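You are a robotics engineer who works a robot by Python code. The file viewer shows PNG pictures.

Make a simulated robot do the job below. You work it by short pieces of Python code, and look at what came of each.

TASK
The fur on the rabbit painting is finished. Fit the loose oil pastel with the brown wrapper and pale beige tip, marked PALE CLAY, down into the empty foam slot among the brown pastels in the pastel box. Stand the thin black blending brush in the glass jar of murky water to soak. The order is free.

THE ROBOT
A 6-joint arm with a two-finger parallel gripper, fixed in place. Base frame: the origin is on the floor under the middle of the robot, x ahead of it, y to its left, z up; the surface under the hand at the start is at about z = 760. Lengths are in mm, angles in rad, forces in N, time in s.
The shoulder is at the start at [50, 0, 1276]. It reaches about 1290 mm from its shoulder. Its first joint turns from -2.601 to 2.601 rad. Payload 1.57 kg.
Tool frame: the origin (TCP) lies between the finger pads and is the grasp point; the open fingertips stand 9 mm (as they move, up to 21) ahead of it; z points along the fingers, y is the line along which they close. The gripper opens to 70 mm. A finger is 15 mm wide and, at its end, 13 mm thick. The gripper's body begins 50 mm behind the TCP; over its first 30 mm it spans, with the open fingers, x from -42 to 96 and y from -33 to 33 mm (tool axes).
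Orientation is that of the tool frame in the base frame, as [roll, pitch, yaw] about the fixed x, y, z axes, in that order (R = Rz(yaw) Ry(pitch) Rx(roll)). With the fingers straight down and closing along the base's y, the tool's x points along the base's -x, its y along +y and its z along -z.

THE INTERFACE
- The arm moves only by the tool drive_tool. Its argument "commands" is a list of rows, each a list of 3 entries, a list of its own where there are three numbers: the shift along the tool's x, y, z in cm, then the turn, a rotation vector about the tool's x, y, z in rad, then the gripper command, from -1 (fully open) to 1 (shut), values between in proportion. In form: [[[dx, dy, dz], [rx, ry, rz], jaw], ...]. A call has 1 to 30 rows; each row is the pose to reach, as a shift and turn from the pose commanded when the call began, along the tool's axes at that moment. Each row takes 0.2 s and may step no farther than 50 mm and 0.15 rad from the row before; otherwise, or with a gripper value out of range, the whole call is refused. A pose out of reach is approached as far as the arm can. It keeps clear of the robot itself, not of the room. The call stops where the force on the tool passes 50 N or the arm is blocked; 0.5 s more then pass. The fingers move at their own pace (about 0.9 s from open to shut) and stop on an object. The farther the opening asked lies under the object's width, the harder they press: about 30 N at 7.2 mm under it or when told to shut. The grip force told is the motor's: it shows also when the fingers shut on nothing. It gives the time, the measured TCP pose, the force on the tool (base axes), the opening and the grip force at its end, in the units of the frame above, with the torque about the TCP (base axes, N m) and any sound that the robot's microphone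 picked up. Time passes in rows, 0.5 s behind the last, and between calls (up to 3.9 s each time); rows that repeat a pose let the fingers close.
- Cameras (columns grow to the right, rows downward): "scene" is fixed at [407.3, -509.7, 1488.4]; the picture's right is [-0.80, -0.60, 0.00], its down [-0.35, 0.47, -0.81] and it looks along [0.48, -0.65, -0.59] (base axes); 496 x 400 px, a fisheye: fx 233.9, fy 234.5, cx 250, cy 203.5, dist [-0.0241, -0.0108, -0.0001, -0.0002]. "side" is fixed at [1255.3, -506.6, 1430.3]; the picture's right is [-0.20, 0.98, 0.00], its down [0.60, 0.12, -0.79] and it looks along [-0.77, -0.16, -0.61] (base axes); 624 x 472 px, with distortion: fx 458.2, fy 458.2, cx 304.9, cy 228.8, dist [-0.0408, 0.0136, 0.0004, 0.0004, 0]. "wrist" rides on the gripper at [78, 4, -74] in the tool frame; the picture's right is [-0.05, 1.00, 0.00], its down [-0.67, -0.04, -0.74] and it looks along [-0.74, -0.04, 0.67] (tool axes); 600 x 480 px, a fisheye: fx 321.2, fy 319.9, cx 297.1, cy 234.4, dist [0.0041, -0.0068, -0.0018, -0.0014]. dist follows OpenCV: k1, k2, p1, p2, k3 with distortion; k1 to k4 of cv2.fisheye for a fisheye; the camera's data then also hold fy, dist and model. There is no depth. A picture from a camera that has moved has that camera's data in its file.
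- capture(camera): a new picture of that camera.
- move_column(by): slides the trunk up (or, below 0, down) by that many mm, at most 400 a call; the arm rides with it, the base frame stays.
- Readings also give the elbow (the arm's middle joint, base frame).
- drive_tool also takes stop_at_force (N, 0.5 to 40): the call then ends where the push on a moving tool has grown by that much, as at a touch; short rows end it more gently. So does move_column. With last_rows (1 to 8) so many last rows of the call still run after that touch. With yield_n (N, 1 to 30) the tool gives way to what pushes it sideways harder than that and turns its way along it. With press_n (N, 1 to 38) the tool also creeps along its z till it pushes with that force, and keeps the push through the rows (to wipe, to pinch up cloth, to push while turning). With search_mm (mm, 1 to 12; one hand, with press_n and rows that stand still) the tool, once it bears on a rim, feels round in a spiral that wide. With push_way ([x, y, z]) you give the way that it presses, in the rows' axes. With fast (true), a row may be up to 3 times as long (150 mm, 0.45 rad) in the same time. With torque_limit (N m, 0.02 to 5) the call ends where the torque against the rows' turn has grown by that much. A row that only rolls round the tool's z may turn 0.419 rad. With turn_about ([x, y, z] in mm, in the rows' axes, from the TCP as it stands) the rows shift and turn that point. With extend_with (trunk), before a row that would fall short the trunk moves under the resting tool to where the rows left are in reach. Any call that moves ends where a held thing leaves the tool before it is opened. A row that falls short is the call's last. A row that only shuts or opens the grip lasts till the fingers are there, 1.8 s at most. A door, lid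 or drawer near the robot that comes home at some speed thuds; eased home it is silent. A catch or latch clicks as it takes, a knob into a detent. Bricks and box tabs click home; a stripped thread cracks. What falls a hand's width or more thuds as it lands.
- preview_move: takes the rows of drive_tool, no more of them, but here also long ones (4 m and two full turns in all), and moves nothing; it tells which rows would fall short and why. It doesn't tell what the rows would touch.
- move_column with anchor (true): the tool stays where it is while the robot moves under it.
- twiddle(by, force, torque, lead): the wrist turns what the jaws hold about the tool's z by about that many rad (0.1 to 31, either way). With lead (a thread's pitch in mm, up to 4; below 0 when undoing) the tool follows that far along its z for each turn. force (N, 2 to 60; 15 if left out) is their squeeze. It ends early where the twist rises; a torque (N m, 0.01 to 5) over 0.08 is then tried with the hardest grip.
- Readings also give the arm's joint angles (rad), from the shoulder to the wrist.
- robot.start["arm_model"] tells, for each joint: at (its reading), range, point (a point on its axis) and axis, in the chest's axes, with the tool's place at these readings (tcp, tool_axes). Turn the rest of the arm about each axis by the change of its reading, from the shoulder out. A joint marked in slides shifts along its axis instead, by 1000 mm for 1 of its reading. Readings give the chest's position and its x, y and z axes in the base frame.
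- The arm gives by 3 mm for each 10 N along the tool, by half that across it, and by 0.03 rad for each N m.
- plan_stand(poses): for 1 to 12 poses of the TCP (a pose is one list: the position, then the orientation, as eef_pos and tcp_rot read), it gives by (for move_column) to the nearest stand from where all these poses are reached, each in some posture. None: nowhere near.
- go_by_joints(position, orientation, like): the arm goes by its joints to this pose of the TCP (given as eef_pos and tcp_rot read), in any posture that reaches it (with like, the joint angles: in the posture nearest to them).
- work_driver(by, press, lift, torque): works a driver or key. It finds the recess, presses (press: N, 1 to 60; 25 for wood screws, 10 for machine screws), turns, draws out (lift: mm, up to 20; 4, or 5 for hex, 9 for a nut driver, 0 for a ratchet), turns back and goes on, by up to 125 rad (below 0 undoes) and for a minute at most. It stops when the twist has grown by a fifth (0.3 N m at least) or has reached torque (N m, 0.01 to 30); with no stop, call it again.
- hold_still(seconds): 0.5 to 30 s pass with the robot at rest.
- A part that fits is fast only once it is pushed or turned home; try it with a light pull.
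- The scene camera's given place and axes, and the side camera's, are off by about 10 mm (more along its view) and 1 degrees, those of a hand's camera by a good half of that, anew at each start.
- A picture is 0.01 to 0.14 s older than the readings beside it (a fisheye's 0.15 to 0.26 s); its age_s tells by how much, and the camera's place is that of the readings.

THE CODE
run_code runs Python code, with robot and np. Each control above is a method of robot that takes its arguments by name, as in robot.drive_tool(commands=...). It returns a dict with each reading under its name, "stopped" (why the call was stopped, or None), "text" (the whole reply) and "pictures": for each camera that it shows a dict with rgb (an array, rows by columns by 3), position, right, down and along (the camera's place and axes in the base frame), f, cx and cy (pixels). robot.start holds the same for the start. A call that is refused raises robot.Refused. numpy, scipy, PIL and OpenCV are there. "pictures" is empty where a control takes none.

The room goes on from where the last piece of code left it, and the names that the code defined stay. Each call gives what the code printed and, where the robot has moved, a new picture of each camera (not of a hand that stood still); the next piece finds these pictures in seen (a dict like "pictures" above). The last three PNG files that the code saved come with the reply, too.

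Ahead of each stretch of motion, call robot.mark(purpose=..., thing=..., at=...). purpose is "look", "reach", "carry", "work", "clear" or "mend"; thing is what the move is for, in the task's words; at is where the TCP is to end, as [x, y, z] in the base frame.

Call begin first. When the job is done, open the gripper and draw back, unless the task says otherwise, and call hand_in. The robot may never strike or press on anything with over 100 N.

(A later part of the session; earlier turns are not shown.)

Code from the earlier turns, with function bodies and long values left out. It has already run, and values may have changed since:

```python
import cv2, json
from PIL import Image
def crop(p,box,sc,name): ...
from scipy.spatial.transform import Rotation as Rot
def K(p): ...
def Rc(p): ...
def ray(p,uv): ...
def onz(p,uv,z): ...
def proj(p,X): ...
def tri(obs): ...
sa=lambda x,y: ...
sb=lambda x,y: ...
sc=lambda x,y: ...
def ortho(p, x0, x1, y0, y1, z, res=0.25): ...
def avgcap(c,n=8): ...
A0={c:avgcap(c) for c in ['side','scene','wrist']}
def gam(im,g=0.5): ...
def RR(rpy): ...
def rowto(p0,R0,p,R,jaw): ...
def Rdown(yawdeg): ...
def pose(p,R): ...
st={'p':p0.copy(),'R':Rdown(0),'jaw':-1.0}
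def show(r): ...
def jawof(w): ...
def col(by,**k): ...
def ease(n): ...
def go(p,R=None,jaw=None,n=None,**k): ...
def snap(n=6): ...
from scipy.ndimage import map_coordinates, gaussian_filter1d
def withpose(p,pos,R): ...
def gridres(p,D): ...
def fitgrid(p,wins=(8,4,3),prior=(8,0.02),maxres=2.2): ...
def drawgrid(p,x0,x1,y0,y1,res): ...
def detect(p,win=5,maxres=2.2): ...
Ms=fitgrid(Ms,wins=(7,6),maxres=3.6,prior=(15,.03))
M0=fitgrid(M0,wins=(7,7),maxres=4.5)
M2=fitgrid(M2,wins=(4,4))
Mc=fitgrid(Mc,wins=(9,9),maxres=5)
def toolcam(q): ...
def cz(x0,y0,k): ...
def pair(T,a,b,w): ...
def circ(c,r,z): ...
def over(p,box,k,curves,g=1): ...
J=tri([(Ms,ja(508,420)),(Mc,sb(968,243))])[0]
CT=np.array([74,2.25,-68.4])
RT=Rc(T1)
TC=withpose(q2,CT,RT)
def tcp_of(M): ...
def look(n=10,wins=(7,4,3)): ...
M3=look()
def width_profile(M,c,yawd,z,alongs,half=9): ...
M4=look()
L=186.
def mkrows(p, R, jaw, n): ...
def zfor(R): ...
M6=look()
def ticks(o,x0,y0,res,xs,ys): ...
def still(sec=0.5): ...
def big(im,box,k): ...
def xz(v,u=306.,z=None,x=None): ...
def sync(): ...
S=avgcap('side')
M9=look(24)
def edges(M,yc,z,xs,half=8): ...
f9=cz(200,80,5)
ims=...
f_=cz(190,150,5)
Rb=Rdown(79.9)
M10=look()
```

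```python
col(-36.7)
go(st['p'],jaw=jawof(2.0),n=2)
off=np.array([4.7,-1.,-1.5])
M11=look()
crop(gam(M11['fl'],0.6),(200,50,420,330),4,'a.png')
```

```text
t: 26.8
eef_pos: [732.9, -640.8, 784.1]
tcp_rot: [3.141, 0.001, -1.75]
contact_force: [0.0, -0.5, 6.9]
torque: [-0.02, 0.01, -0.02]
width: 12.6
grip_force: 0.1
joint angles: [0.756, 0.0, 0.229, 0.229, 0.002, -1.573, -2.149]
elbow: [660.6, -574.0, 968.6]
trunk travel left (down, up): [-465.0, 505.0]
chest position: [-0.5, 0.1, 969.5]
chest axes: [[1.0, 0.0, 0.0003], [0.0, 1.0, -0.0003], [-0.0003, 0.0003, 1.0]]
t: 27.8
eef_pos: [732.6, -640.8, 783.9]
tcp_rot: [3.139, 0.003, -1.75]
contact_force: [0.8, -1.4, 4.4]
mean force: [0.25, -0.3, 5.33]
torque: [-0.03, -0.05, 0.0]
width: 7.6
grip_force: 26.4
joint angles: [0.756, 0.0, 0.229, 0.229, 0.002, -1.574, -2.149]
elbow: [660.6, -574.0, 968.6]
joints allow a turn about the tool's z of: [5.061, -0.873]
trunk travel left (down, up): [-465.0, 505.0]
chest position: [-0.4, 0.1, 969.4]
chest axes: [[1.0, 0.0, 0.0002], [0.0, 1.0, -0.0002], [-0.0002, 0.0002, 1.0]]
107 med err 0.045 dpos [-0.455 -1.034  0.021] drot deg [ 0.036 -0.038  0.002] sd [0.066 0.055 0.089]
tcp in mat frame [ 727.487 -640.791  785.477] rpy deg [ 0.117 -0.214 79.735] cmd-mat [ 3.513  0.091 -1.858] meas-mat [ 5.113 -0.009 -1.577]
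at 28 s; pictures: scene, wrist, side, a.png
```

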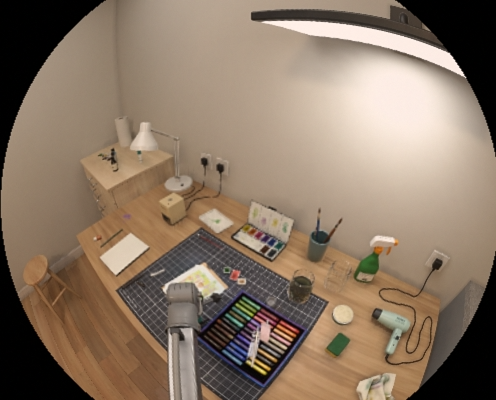

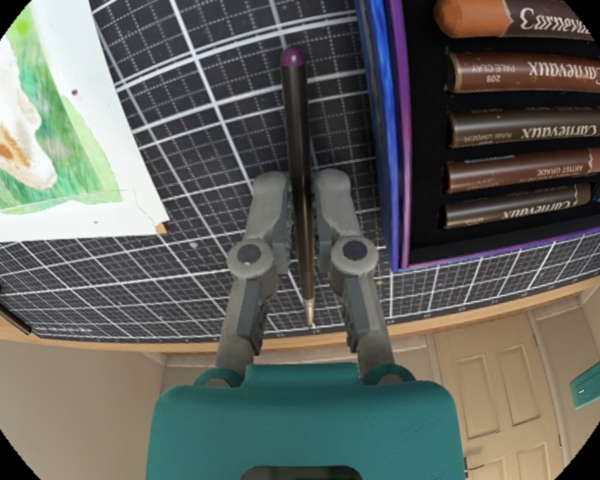

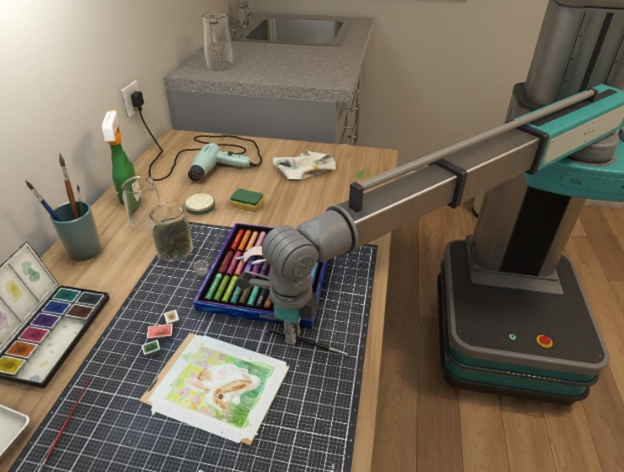

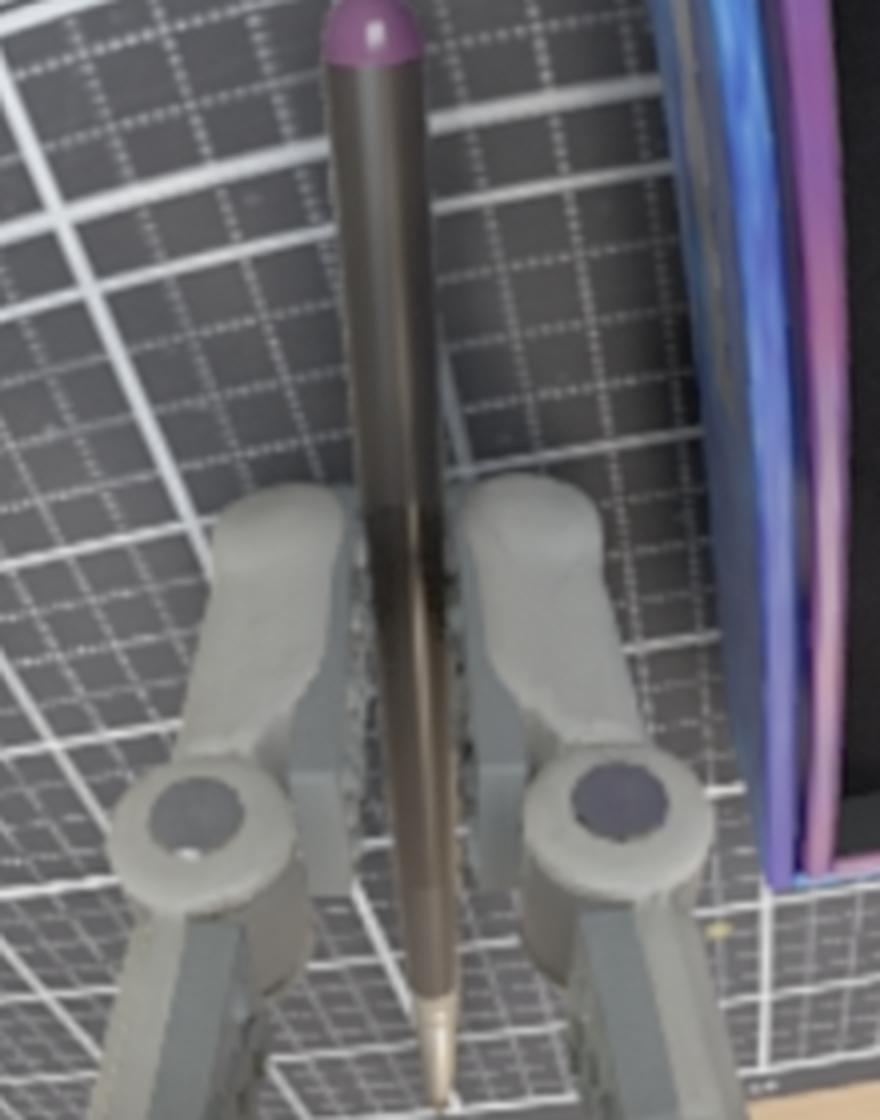

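```python
Image.fromarray(np.hstack([ticks(gam(ortho(m,600,700,-715,-615,781.0,0.15),.55),600,-715,.15,[609.7,682.1],[-682.7,-665.7,-648.7,-631.7]) for m in (M10,M11)])).save('a.png')
t,R=tcp_of(M11); f4=cz(200,50,4)
Bt=R.T@(onz(M11,f4(440,1112),766.6)-t); Be=R.T@(onz(M11,(293,45),766.6)-t); print(Bt,Be)
print('pink paper',tri([(Ms,sa(566,315)),(M0,sc(500,362))]),'white brush end',tri([(Ms,sa(738,320)),(M0,sc(776,324)),(Mc,sb(708,684))]))
Rj=Rb@Rot.from_euler('y',75,degrees=True).as_matrix(); print(Rj)
hd=Rj[:,2].copy(); hd[2]=0; hd/=np.linalg.norm(hd)
Jb=J+np.array([4.0,-2.5,-1.7])
tipxy=Jb-13*hd
pj=tipxy-Rj@Bt
lift=92
def path(p1,R1,n,lead=0.88,dz=0):
    pS=st['p']+[0,0,dz]; w0=pS-L*st['R'][:,2]; w1=np.array(p1)-L*R1[:,2]; w1[2]=w0[2]
    rv=Rot.from_matrix(st['R'].T@R1).as_rotvec(); out=[]
    for k in range(1,n+1):
        u=0.5-0.5*np.cos(np.pi*k/n); v=0.5-0.5*np.cos(np.pi*min(1,k/n/lead))
        Ru=st['R']@Rot.from_rotvec(rv*v).as_matrix(); out.append((w0+(w1-w0)*u+L*Ru[:,2],Ru))
    return out
for p_,R_ in path(pj,Rj,19,dz=lift):
    tip=p_+R_@Bt; print(p_.round(0),'tip',tip.round(0),'from jar',np.linalg.norm((tip-Jb)[:2]).round(0))
print(robot.preview_move(commands=[rowto(st['p'],st['R'],p_,R_,st['jaw']) for p_,R_ in path(pj,Rj,19)])['text'])
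```

```text
[-115.29     0.127   19.307] [51.548  0.068 18.684]
pink paper (array([ 519.873, -731.742,  789.769]), [array([0.3, 0.1]), array([-0.4,  0.1])]) white brush end (array([ 506.127, -640.088,  790.358]), [array([-0. , -0.1]), array([-0.3,  0. ]), array([-0.1,  0.1])])
[[-0.045 -0.985 -0.169]
 [-0.255  0.175 -0.951]
 [ 0.966  0.    -0.259]]
[ 730. -644.  876.] tip [ 750. -530.  855.] from jar 472.0
[ 725. -653.  876.] tip [ 745. -540.  851.] from jar 461.0
[ 718. -667.  877.] tip [ 738. -556.  846.] from jar 444.0
[ 709. -687.  879.] tip [ 728. -579.  839.] from jar 419.0
[ 697. -711.  882.] tip [ 716. -607.  833.] from jar 389.0
[ 684. -738.  888.] tip [ 701. -639.  828.] from jar 353.0
[ 669. -767.  897.] tip [ 685. -676.  826.] from jar 313.0
[ 653. -797.  909.] tip [ 668. -715.  827.] from jar 271.0
[ 637. -825.  923.] tip [ 650. -754.  832.] from jar 228.0
[ 621. -852.  939.] tip [ 632. -791.  840.] from jar 186.0
[ 606. -876.  956.] tip [ 615. -827.  850.] from jar 147.0
[ 592. -896.  972.] tip [ 599. -858.  862.] from jar 112.0
[ 580. -913.  987.] tip [ 585. -884.  873.] from jar 82.0
[ 569. -926.  999.] tip [ 572. -906.  884.] from jar 57.0
[ 559. -937. 1007.] tip [ 562. -922.  892.] from jar 38.0
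[ 552. -944. 1012.] tip [ 554. -933.  896.] from jar 25.0
[ 547. -949. 1013.] tip [ 549. -938.  897.] from jar 18.0
[ 544. -952. 1013.] tip [ 545. -941.  897.] from jar 14.0
[ 543. -953. 1013.] tip [ 544. -942.  897.] from jar 13.0
every row is in reach
at 28 s; pictures: scene, wrist, side, a.png
```

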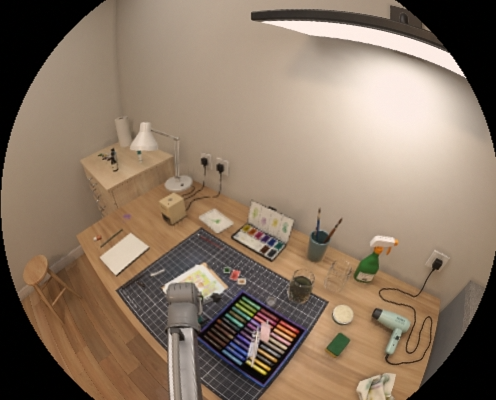

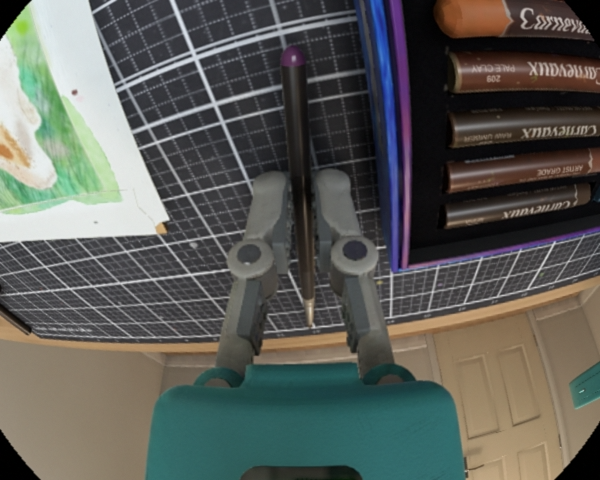

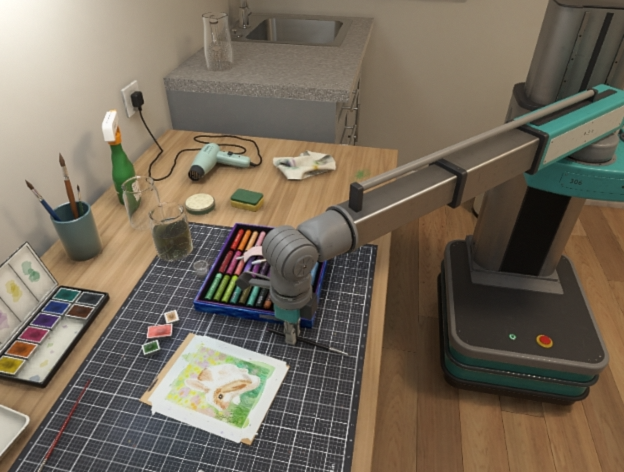

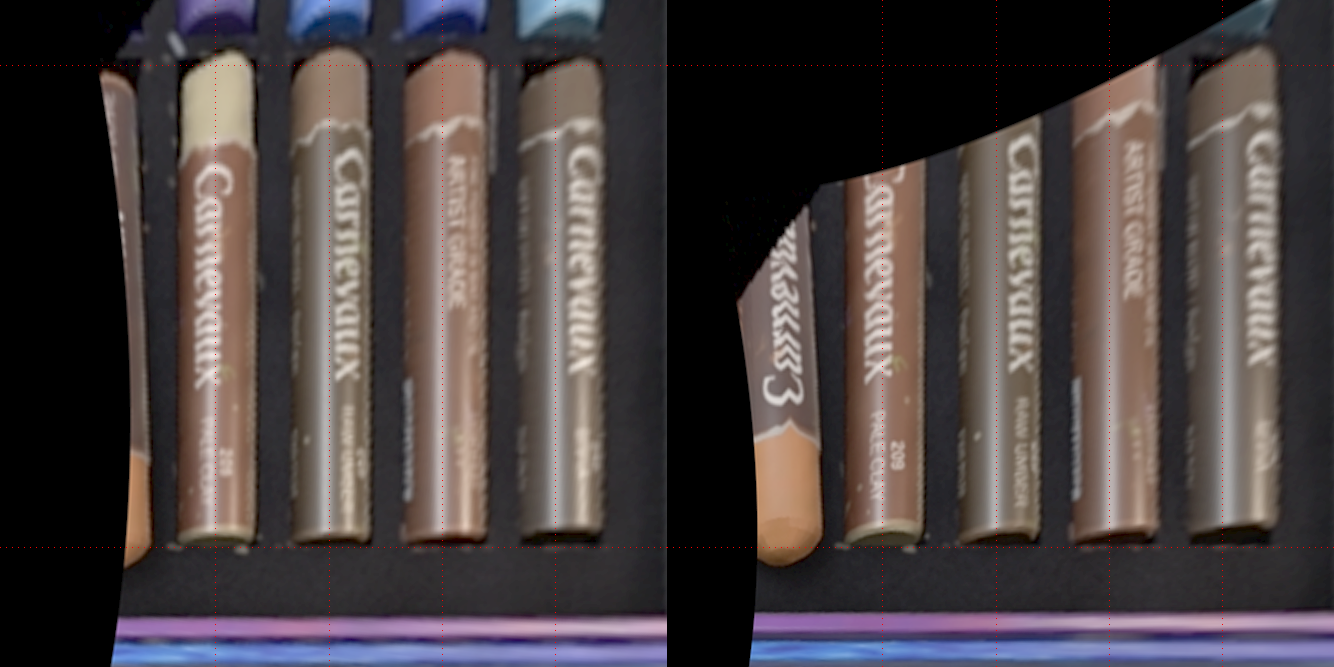

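```python
robot.mark(purpose='carry',thing='thin black blending brush',at=[float(pj[0]),float(pj[1]),885.])
col(lift)
pa=path(pj,Rj,19)
r=show(robot.drive_tool(commands=[rowto(st['p'],st['R'],p_,R_,st['jaw']) for p_,R_ in pa]))
st['p'],st['R']=pa[-1]
robot.capture(camera='wrist'); q=snap(10)
off=np.array([4.0,-2.5,-1.7])
M12=withpose(q,q['tcp']-off+q['Rt']@CT,q['Rt']@RT)
def fixed():
    a=avgcap('side'); b=avgcap('scene'); return withpose(a,Ms['position'],Rc(Ms)),withpose(b,Mc['position'],Rc(Mc))
S,C=fixed()
t=q['tcp']-off; R=q['Rt']; tip=t+R@Bt; print('tip',tip,'jar',J)
cur=[circ(J,36,869),np.array([tip,t+R@Be,[*tip[:2],869]])]
Image.fromarray(np.hstack([over(S,(90,70,250,270),4,cur),over(C,(260,210,340,310),8,cur)])).save('a.png')
Image.fromarray(over(M12,(190,30,430,400),3,cur)).save('b.png')
```

```text
t: 29.4
eef_pos: [731.4, -641.3, 875.1]
tcp_rot: [3.139, 0.004, -1.749]
contact_force: [0.1, -0.8, 0.0]
torque: [-0.01, 0.01, -0.01]
width: 7.6
grip_force: 26.2
joint angles: [0.756, 0.0, 0.229, 0.229, 0.0, -1.574, -2.149]
elbow: [658.1, -572.1, 1061.2]
trunk travel left (down, up): [-557.0, 413.0]
chest position: [-0.5, -0.8, 1061.9]
chest axes: [[1.0, 0.0, -0.0002], [0.0, 1.0, 0.0001], [0.0002, -0.0001, 1.0]]
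t: 33.7
eef_pos: [542.6, -955.0, 1013.4]
tcp_rot: [3.129, -1.301, -1.736]
contact_force: [0.1, 0.3, -0.4]
torque: [-0.01, 0.01, 0.0]
width: 7.6
grip_force: 26.4
joint angles: [0.977, 0.0, 0.229, 0.229, -1.194, -0.808, -1.841]
elbow: [518.0, -694.6, 1064.2]
joints allow a turn about the tool's z of: [4.712, -1.047]
trunk travel left (down, up): [-557.0, 413.0]
chest position: [-0.6, -0.7, 1062.3]
chest axes: [[1.0, 0.0, -0.0001], [0.0, 1.0, 0.0], [0.0001, 0.0, 1.0]]
tip [ 540.229 -940.481  898.836] jar [ 538.093 -952.065  870.19 ]
at 34 s; pictures: scene, wrist, side, a.png, b.png
```

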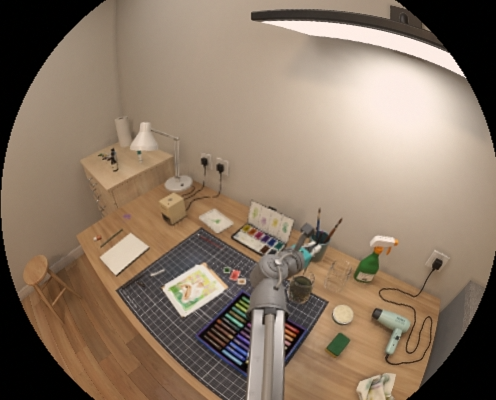

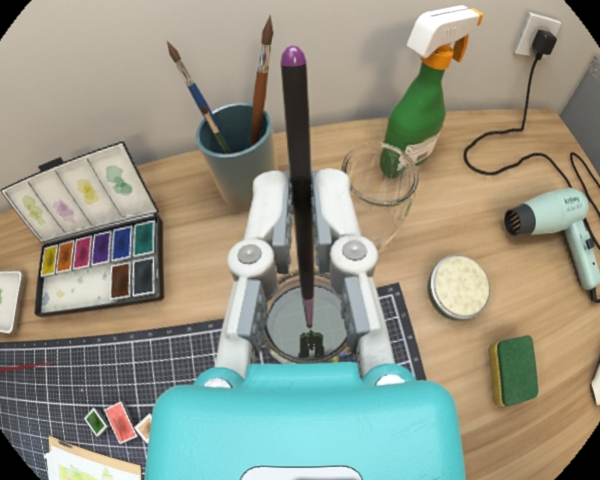

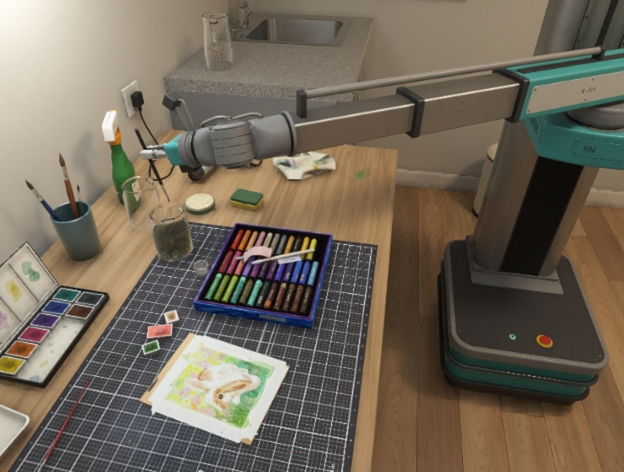

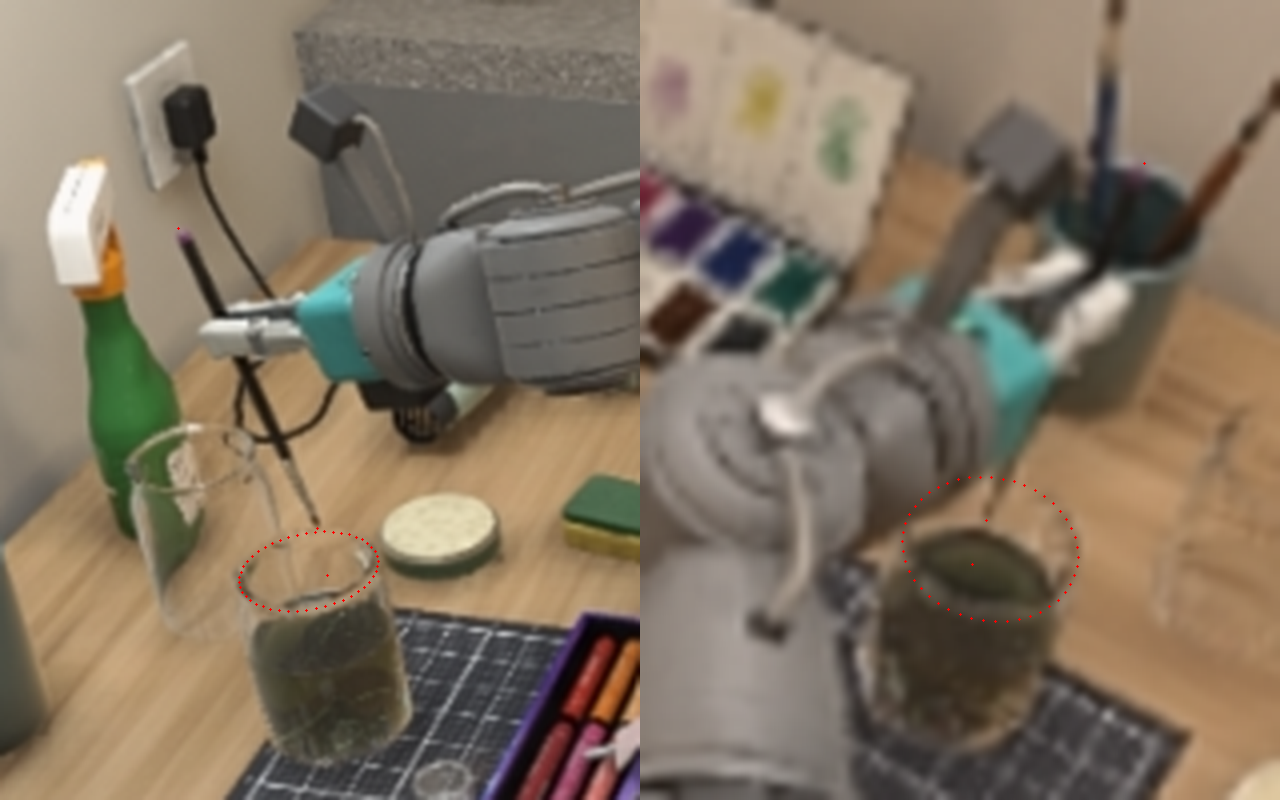

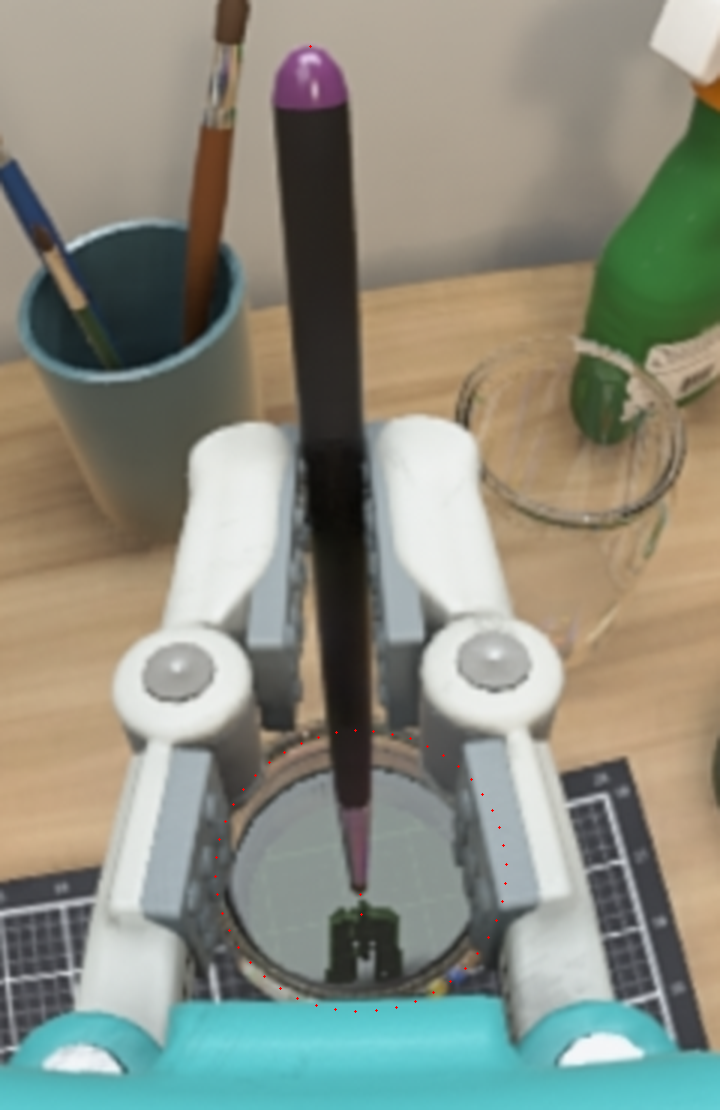

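```python
col(-119)
col(-12.5,stop_at_force=1.5)
still()
robot.capture(camera='wrist'); q=snap(10)
M13=withpose(q,q['tcp']-off+q['Rt']@CT,q['Rt']@RT)
S,C=fixed()
t=q['tcp']-off; R=q['Rt']; tip=t+R@Bt; print('tip',tip,'jar',J)
cur=[circ(J,36,869),np.array([tip,t+R@Be])]
Image.fromarray(over(S,(115,160,235,275),8,cur)).save('a.png')
Image.fromarray(over(M13,(140,30,460,400),3,cur)).save('b.png')
```

```text
t: 35.4
eef_pos: [542.3, -955.3, 892.3]
tcp_rot: [3.124, -1.303, -1.736]
contact_force: [0.0, 0.1, -0.1]
torque: [-0.01, 0.01, -0.03]
width: 7.6
grip_force: 26.1
joint angles: [0.977, 0.0, 0.229, 0.229, -1.197, -0.808, -1.84]
elbow: [519.6, -693.2, 940.2]
trunk travel left (down, up): [-438.0, 532.0]
chest position: [0.1, -0.4, 942.9]
chest axes: [[1.0, 0.0, -0.0002], [0.0, 1.0, 0.0002], [0.0002, -0.0002, 1.0]]
t: 37.0
eef_pos: [542.3, -955.9, 881.3]
tcp_rot: [3.133, -1.304, -1.737]
contact_force: [0.4, -0.8, 0.3]
torque: [-0.02, 0.0, 0.01]
width: 7.6
grip_force: 26.3
joint angles: [0.977, 0.0, 0.229, 0.229, -1.196, -0.806, -1.84]
elbow: [514.3, -696.0, 932.3]
trunk travel left (down, up): [-426.0, 544.0]
chest position: [1.0, 0.4, 930.4]
chest axes: [[1.0, 0.0, 0.0], [0.0, 1.0, 0.0], [0.0, 0.0, 1.0]]
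stopped: the force on the tool changed by as much as was asked; the commanded pose is now the measured one
t: 37.5
eef_pos: [542.3, -955.9, 881.3]
tcp_rot: [3.133, -1.304, -1.737]
contact_force: [0.1, -1.0, 0.8]
mean force: [-0.01, -0.26, 1.21]
torque: [-0.05, -0.03, 0.05]
width: 7.6
grip_force: 26.1
joint angles: [0.977, 0.0, 0.229, 0.229, -1.196, -0.808, -1.84]
elbow: [514.3, -696.0, 932.3]
trunk travel left (down, up): [-426.0, 544.0]
chest position: [1.0, 0.4, 930.4]
chest axes: [[1.0, 0.0, 0.0], [0.0, 1.0, -0.0001], [0.0, 0.0001, 1.0]]
tip [ 539.959 -941.741  766.699] jar [ 538.093 -952.065  870.19 ]
at 38 s; pictures: scene, wrist, side, a.png, b.png
```

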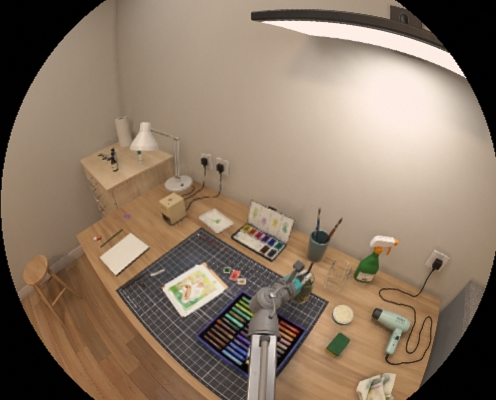

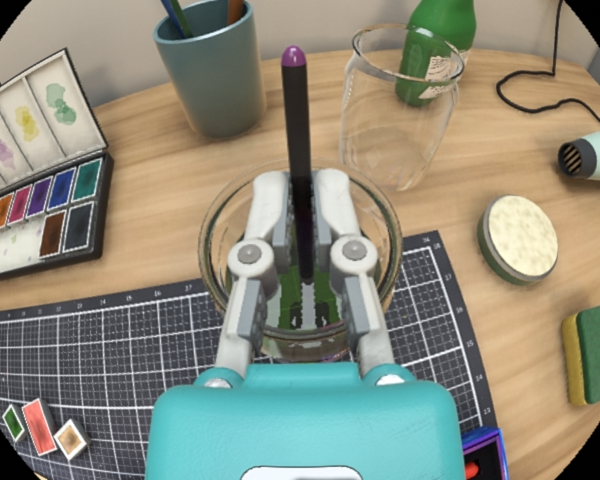

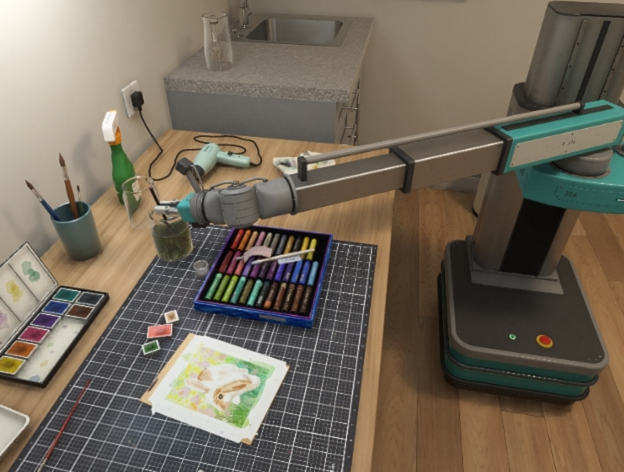

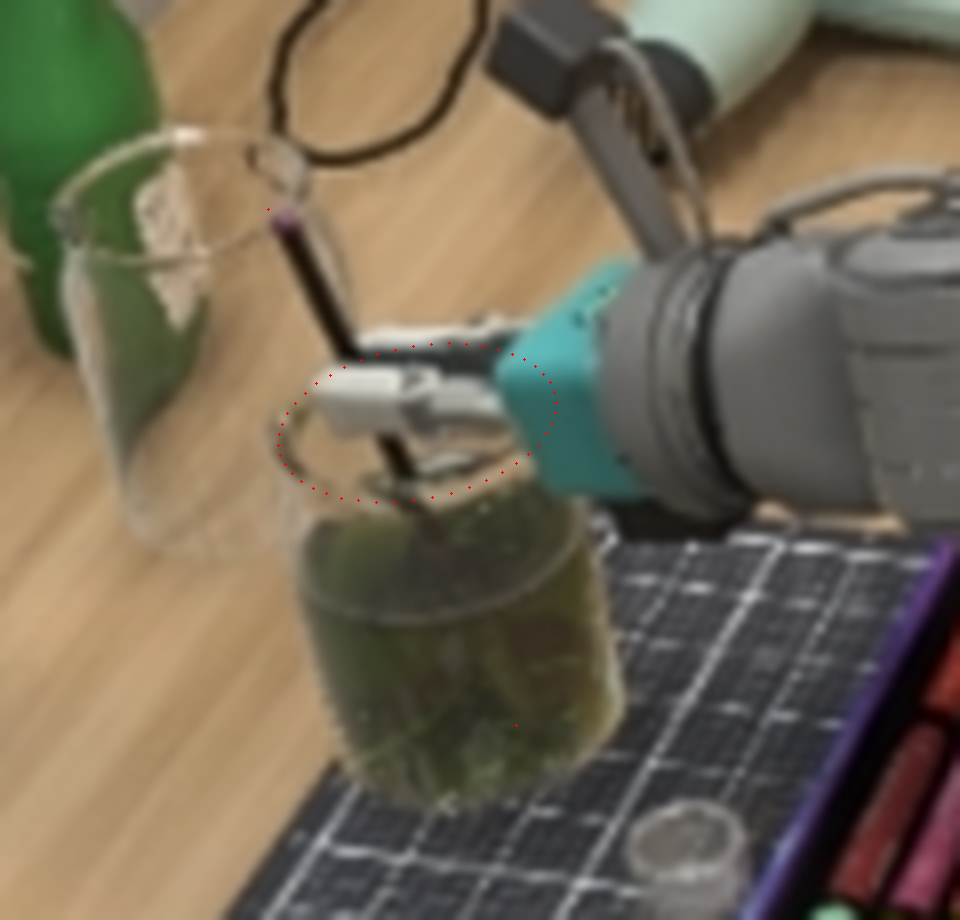

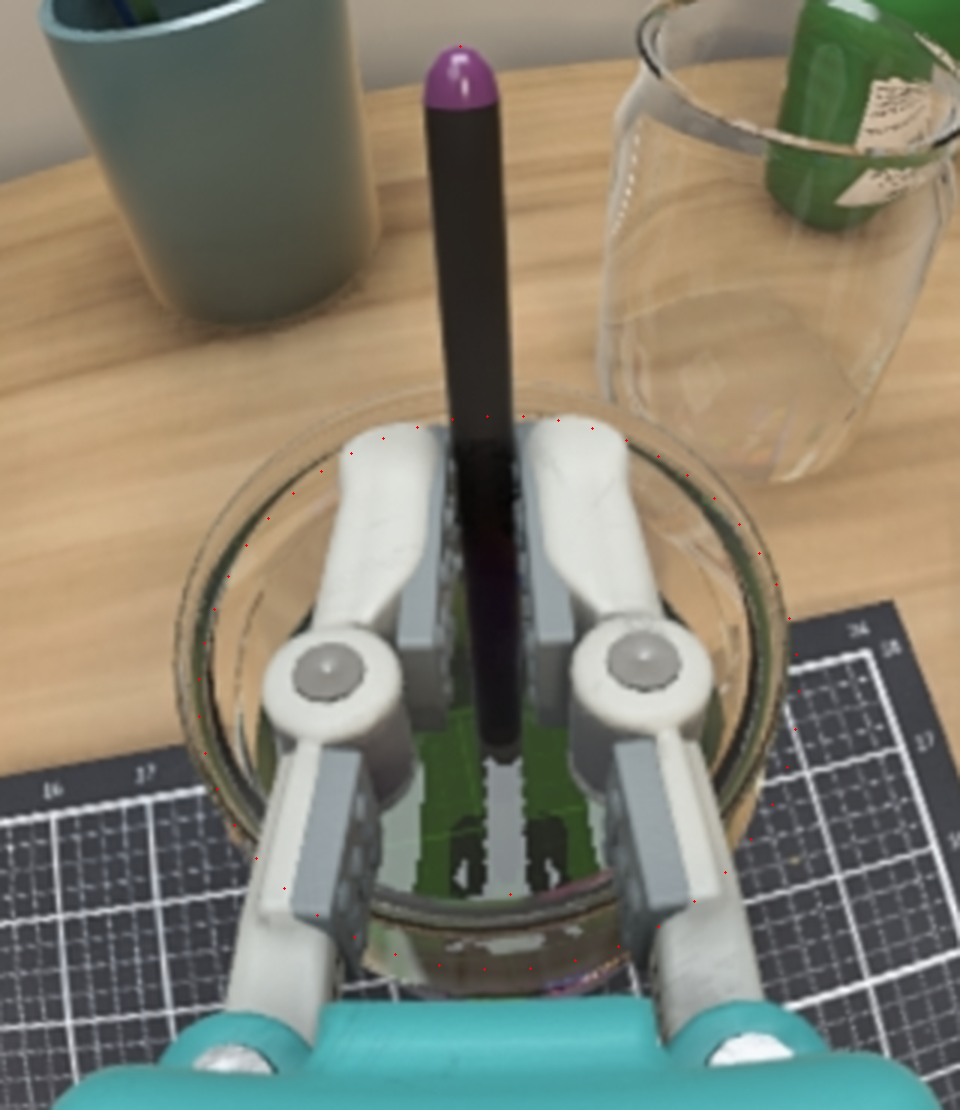

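```python
sync()
robot.mark(purpose='clear',thing='thin black blending brush',at=[556.,-877.,951.])
go(st['p'],jaw=jawof(19),n=2)
robot.capture(camera='wrist'); q=snap(6)
S,C=fixed()
crop(S,(115,160,235,275),8,'a.png')
```

```text
t: 38.5
eef_pos: [542.3, -956.0, 881.1]
tcp_rot: [3.13, -1.3, -1.738]
contact_force: [0.2, 0.3, -0.3]
mean force: [0.22, 0.14, 0.46]
torque: [0.04, 0.01, 0.0]
width: 18.3
grip_force: 0.0
joint angles: [0.977, 0.0, 0.229, 0.229, -1.196, -0.808, -1.84]
elbow: [514.3, -696.0, 932.3]
joints allow a turn about the tool's z of: [4.712, -1.047]
trunk travel left (down, up): [-426.0, 544.0]
chest position: [1.1, 0.4, 930.4]
chest axes: [[1.0, 0.0, -0.0001], [0.0, 1.0, 0.0001], [0.0001, -0.0001, 1.0]]
at 39 s; pictures: scene, wrist, side, a.png
```

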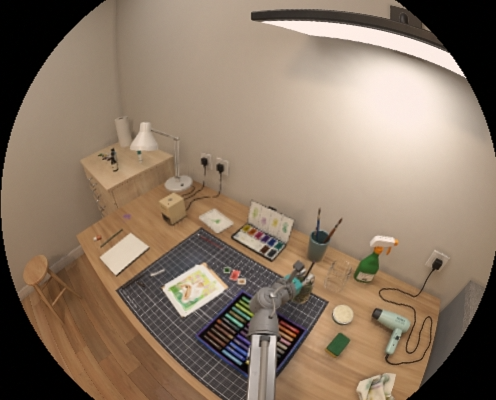

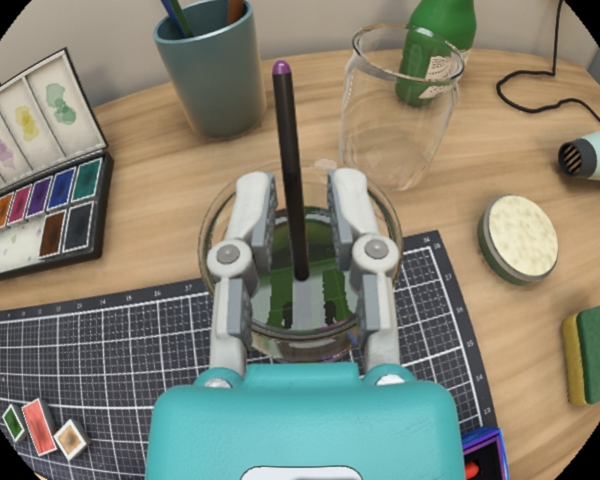

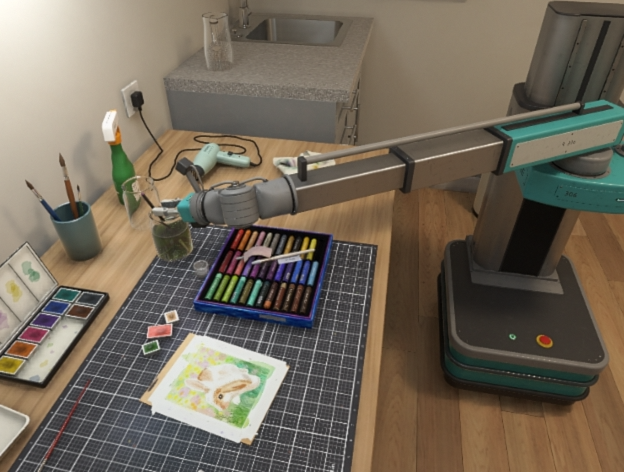

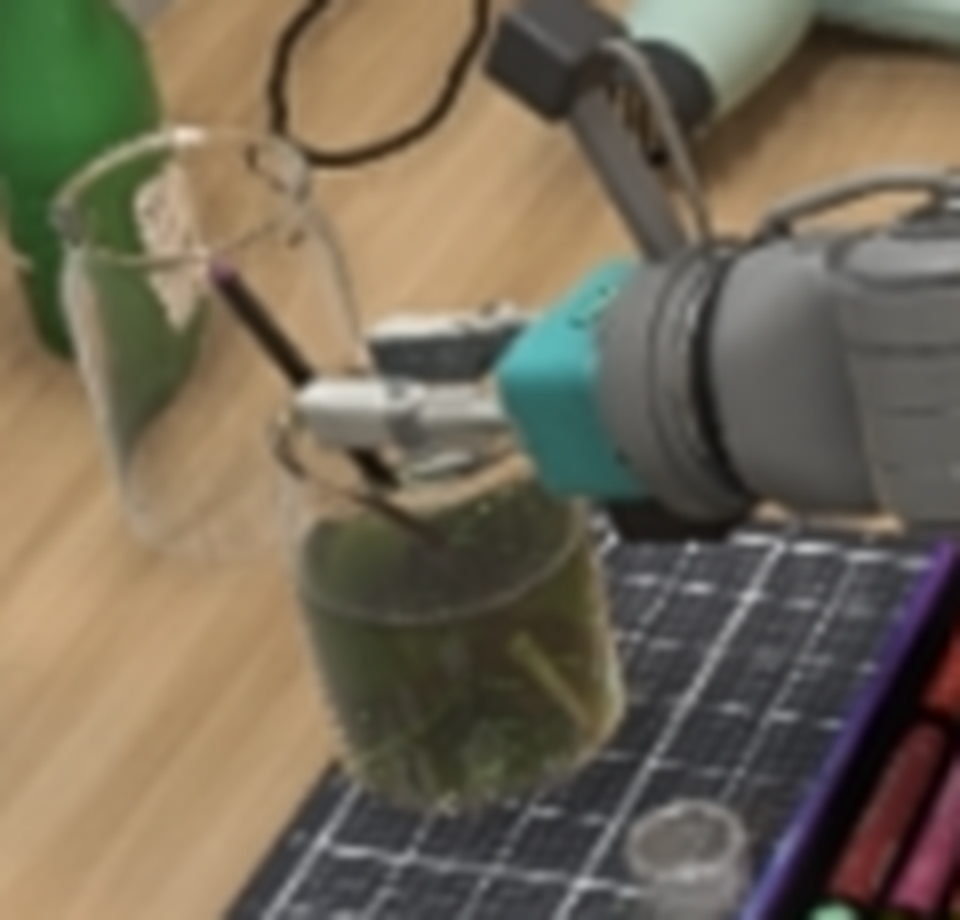

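```python
col(70)
go((st['p']-80*hd)[:2],jaw=-1.0,n=5)
S,C=fixed()
Image.fromarray(np.hstack([big(m['rgb'],(110,165,345,340),3) for m in (A0['side'],S)])).save('a.png')
d=np.abs(S['fl']-A0['side']['fl']).max(2); Image.fromarray(np.clip(d*3,0,255).astype(np.uint8)).resize((1248,944)).save('b.png')
```

```text
t: 39.9
eef_pos: [541.8, -953.2, 951.7]
tcp_rot: [3.129, -1.3, -1.736]
contact_force: [0.7, -0.4, 0.0]
torque: [0.01, 0.02, -0.03]
width: 18.3
grip_force: 0.0
joint angles: [0.979, 0.0, 0.229, 0.229, -1.196, -0.806, -1.84]
elbow: [517.2, -699.5, 1000.9]
trunk travel left (down, up): [-496.0, 474.0]
chest position: [-0.1, -0.1, 1003.0]
chest axes: [[1.0, 0.0, -0.0001], [0.0, 1.0, 0.0001], [0.0001, -0.0001, 1.0]]
t: 41.3
eef_pos: [556.7, -874.8, 951.8]
tcp_rot: [3.128, -1.304, -1.736]
contact_force: [0.3, -0.3, 0.0]
torque: [0.03, -0.01, -0.01]
width: 69.6
grip_force: 0.0
joint angles: [0.915, 0.0, 0.201, 0.201, -1.216, -0.866, -1.81]
elbow: [526.9, -623.0, 1002.0]
joints allow a turn about the tool's z of: [4.712, -1.047]
trunk travel left (down, up): [-496.0, 474.0]
chest position: [-0.1, 0.0, 1003.0]
chest axes: [[1.0, 0.0, -0.0001], [0.0, 1.0, 0.0], [0.0001, 0.0, 1.0]]
at 41 s; pictures: scene, wrist, side, a.png, b.png
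```

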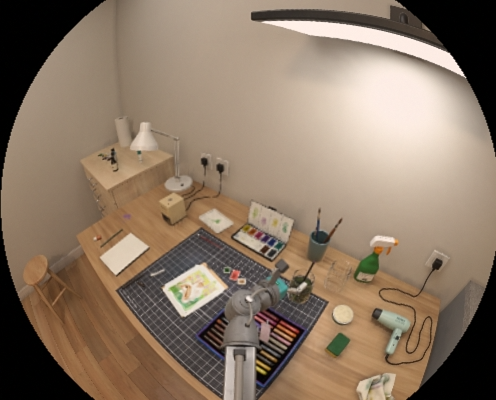

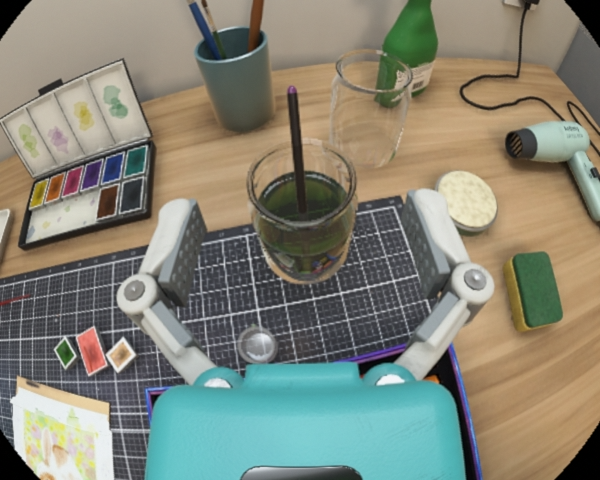

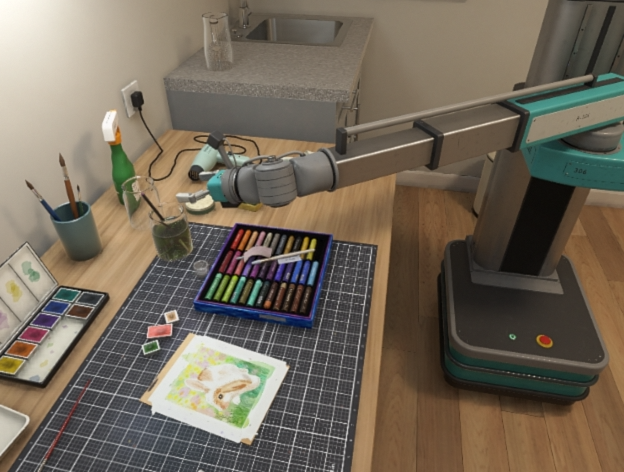

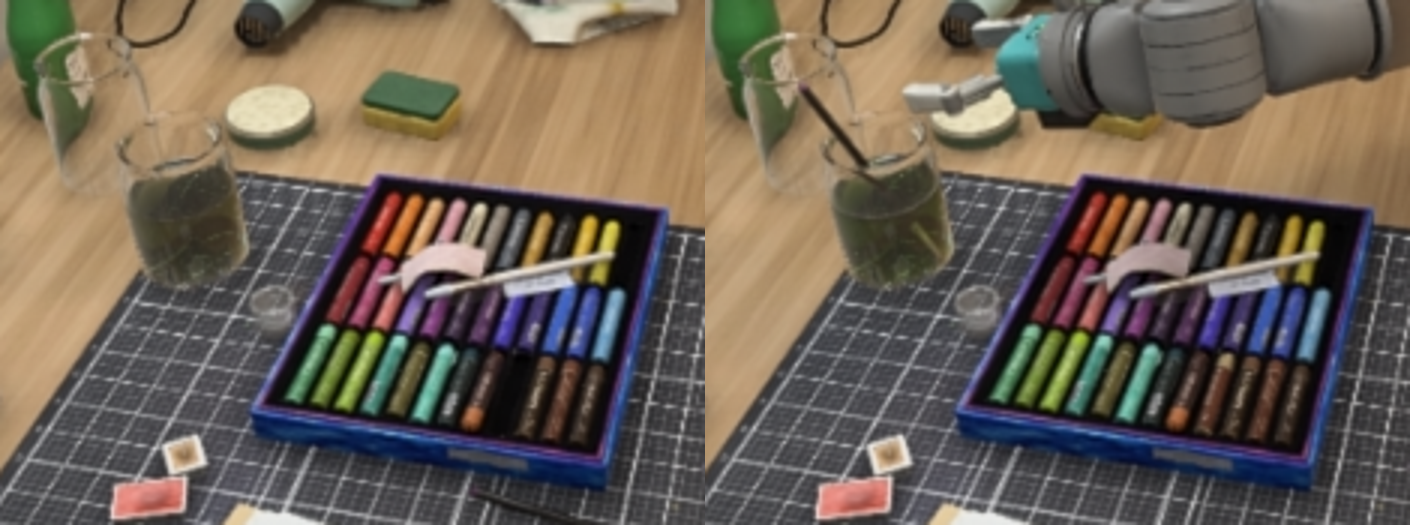

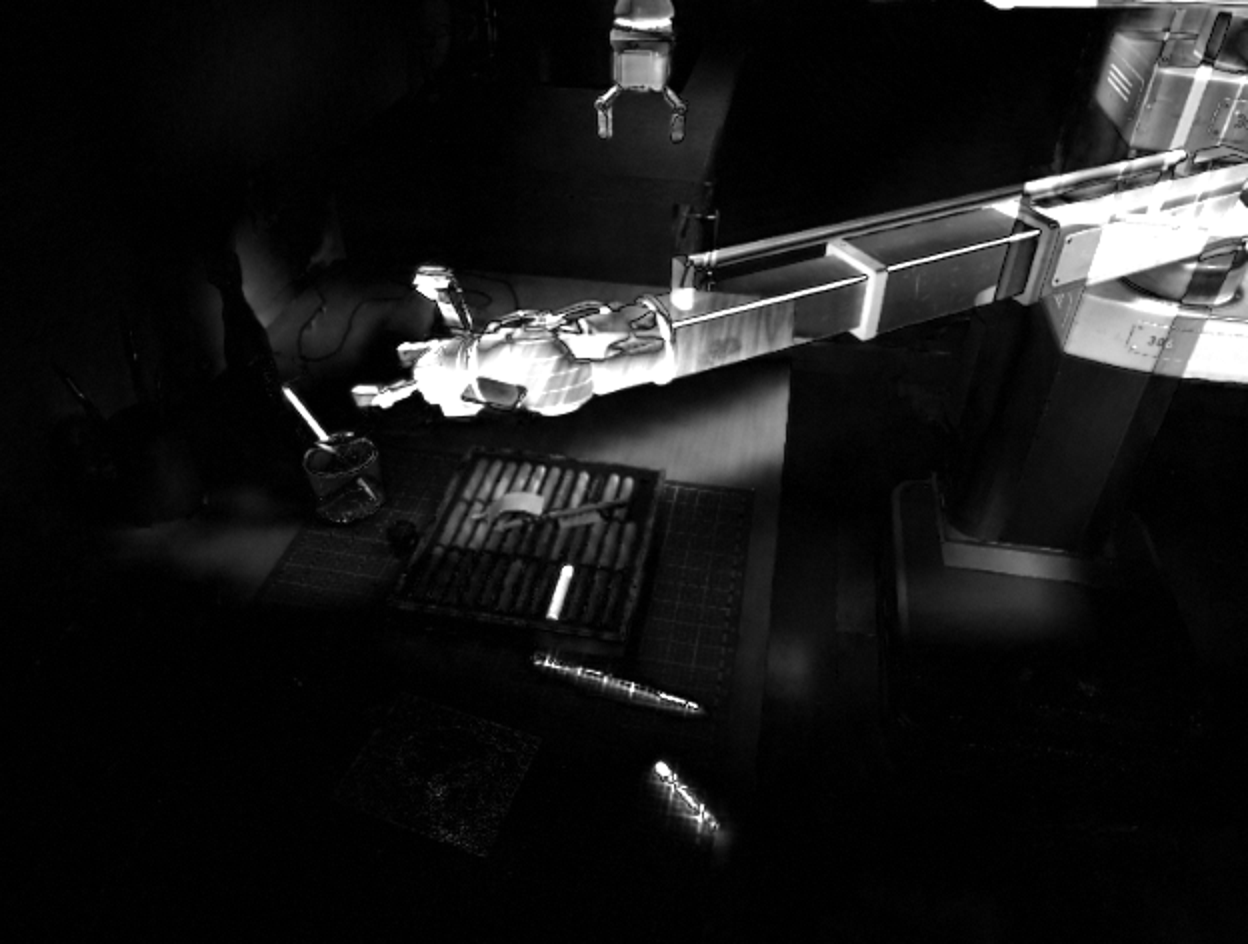

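```python
Image.fromarray(np.vstack([big(gam(M3['fl'],.6),(10,195,180,300),6),big(gam(M4['fl'],.6),(0,262,170,362),6)])).save('a.png')
```

```text
at 41 s; pictures: a.png
```

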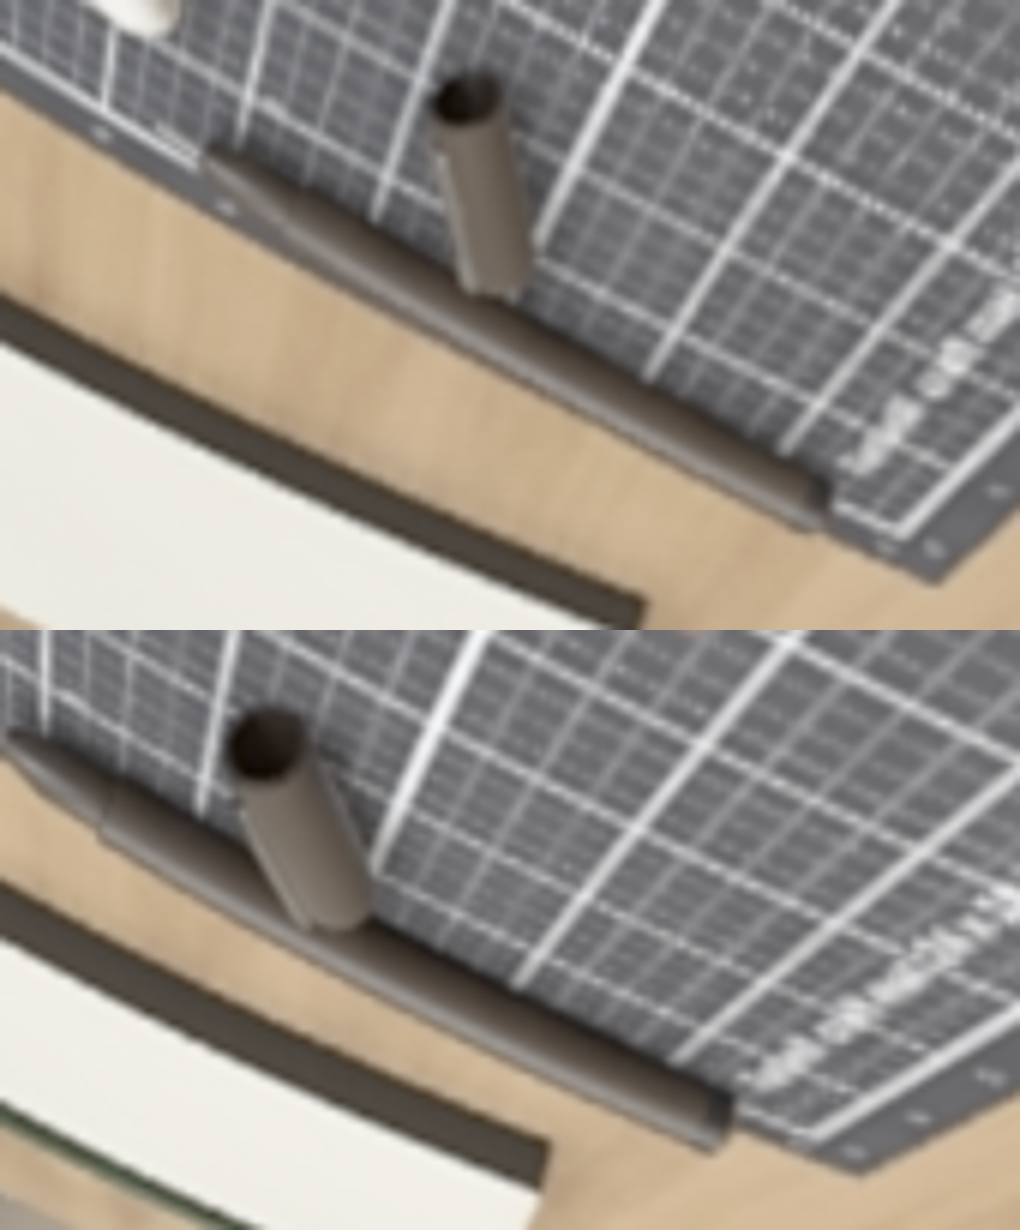

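Request:
hand_in()

```text
Handed in.
```

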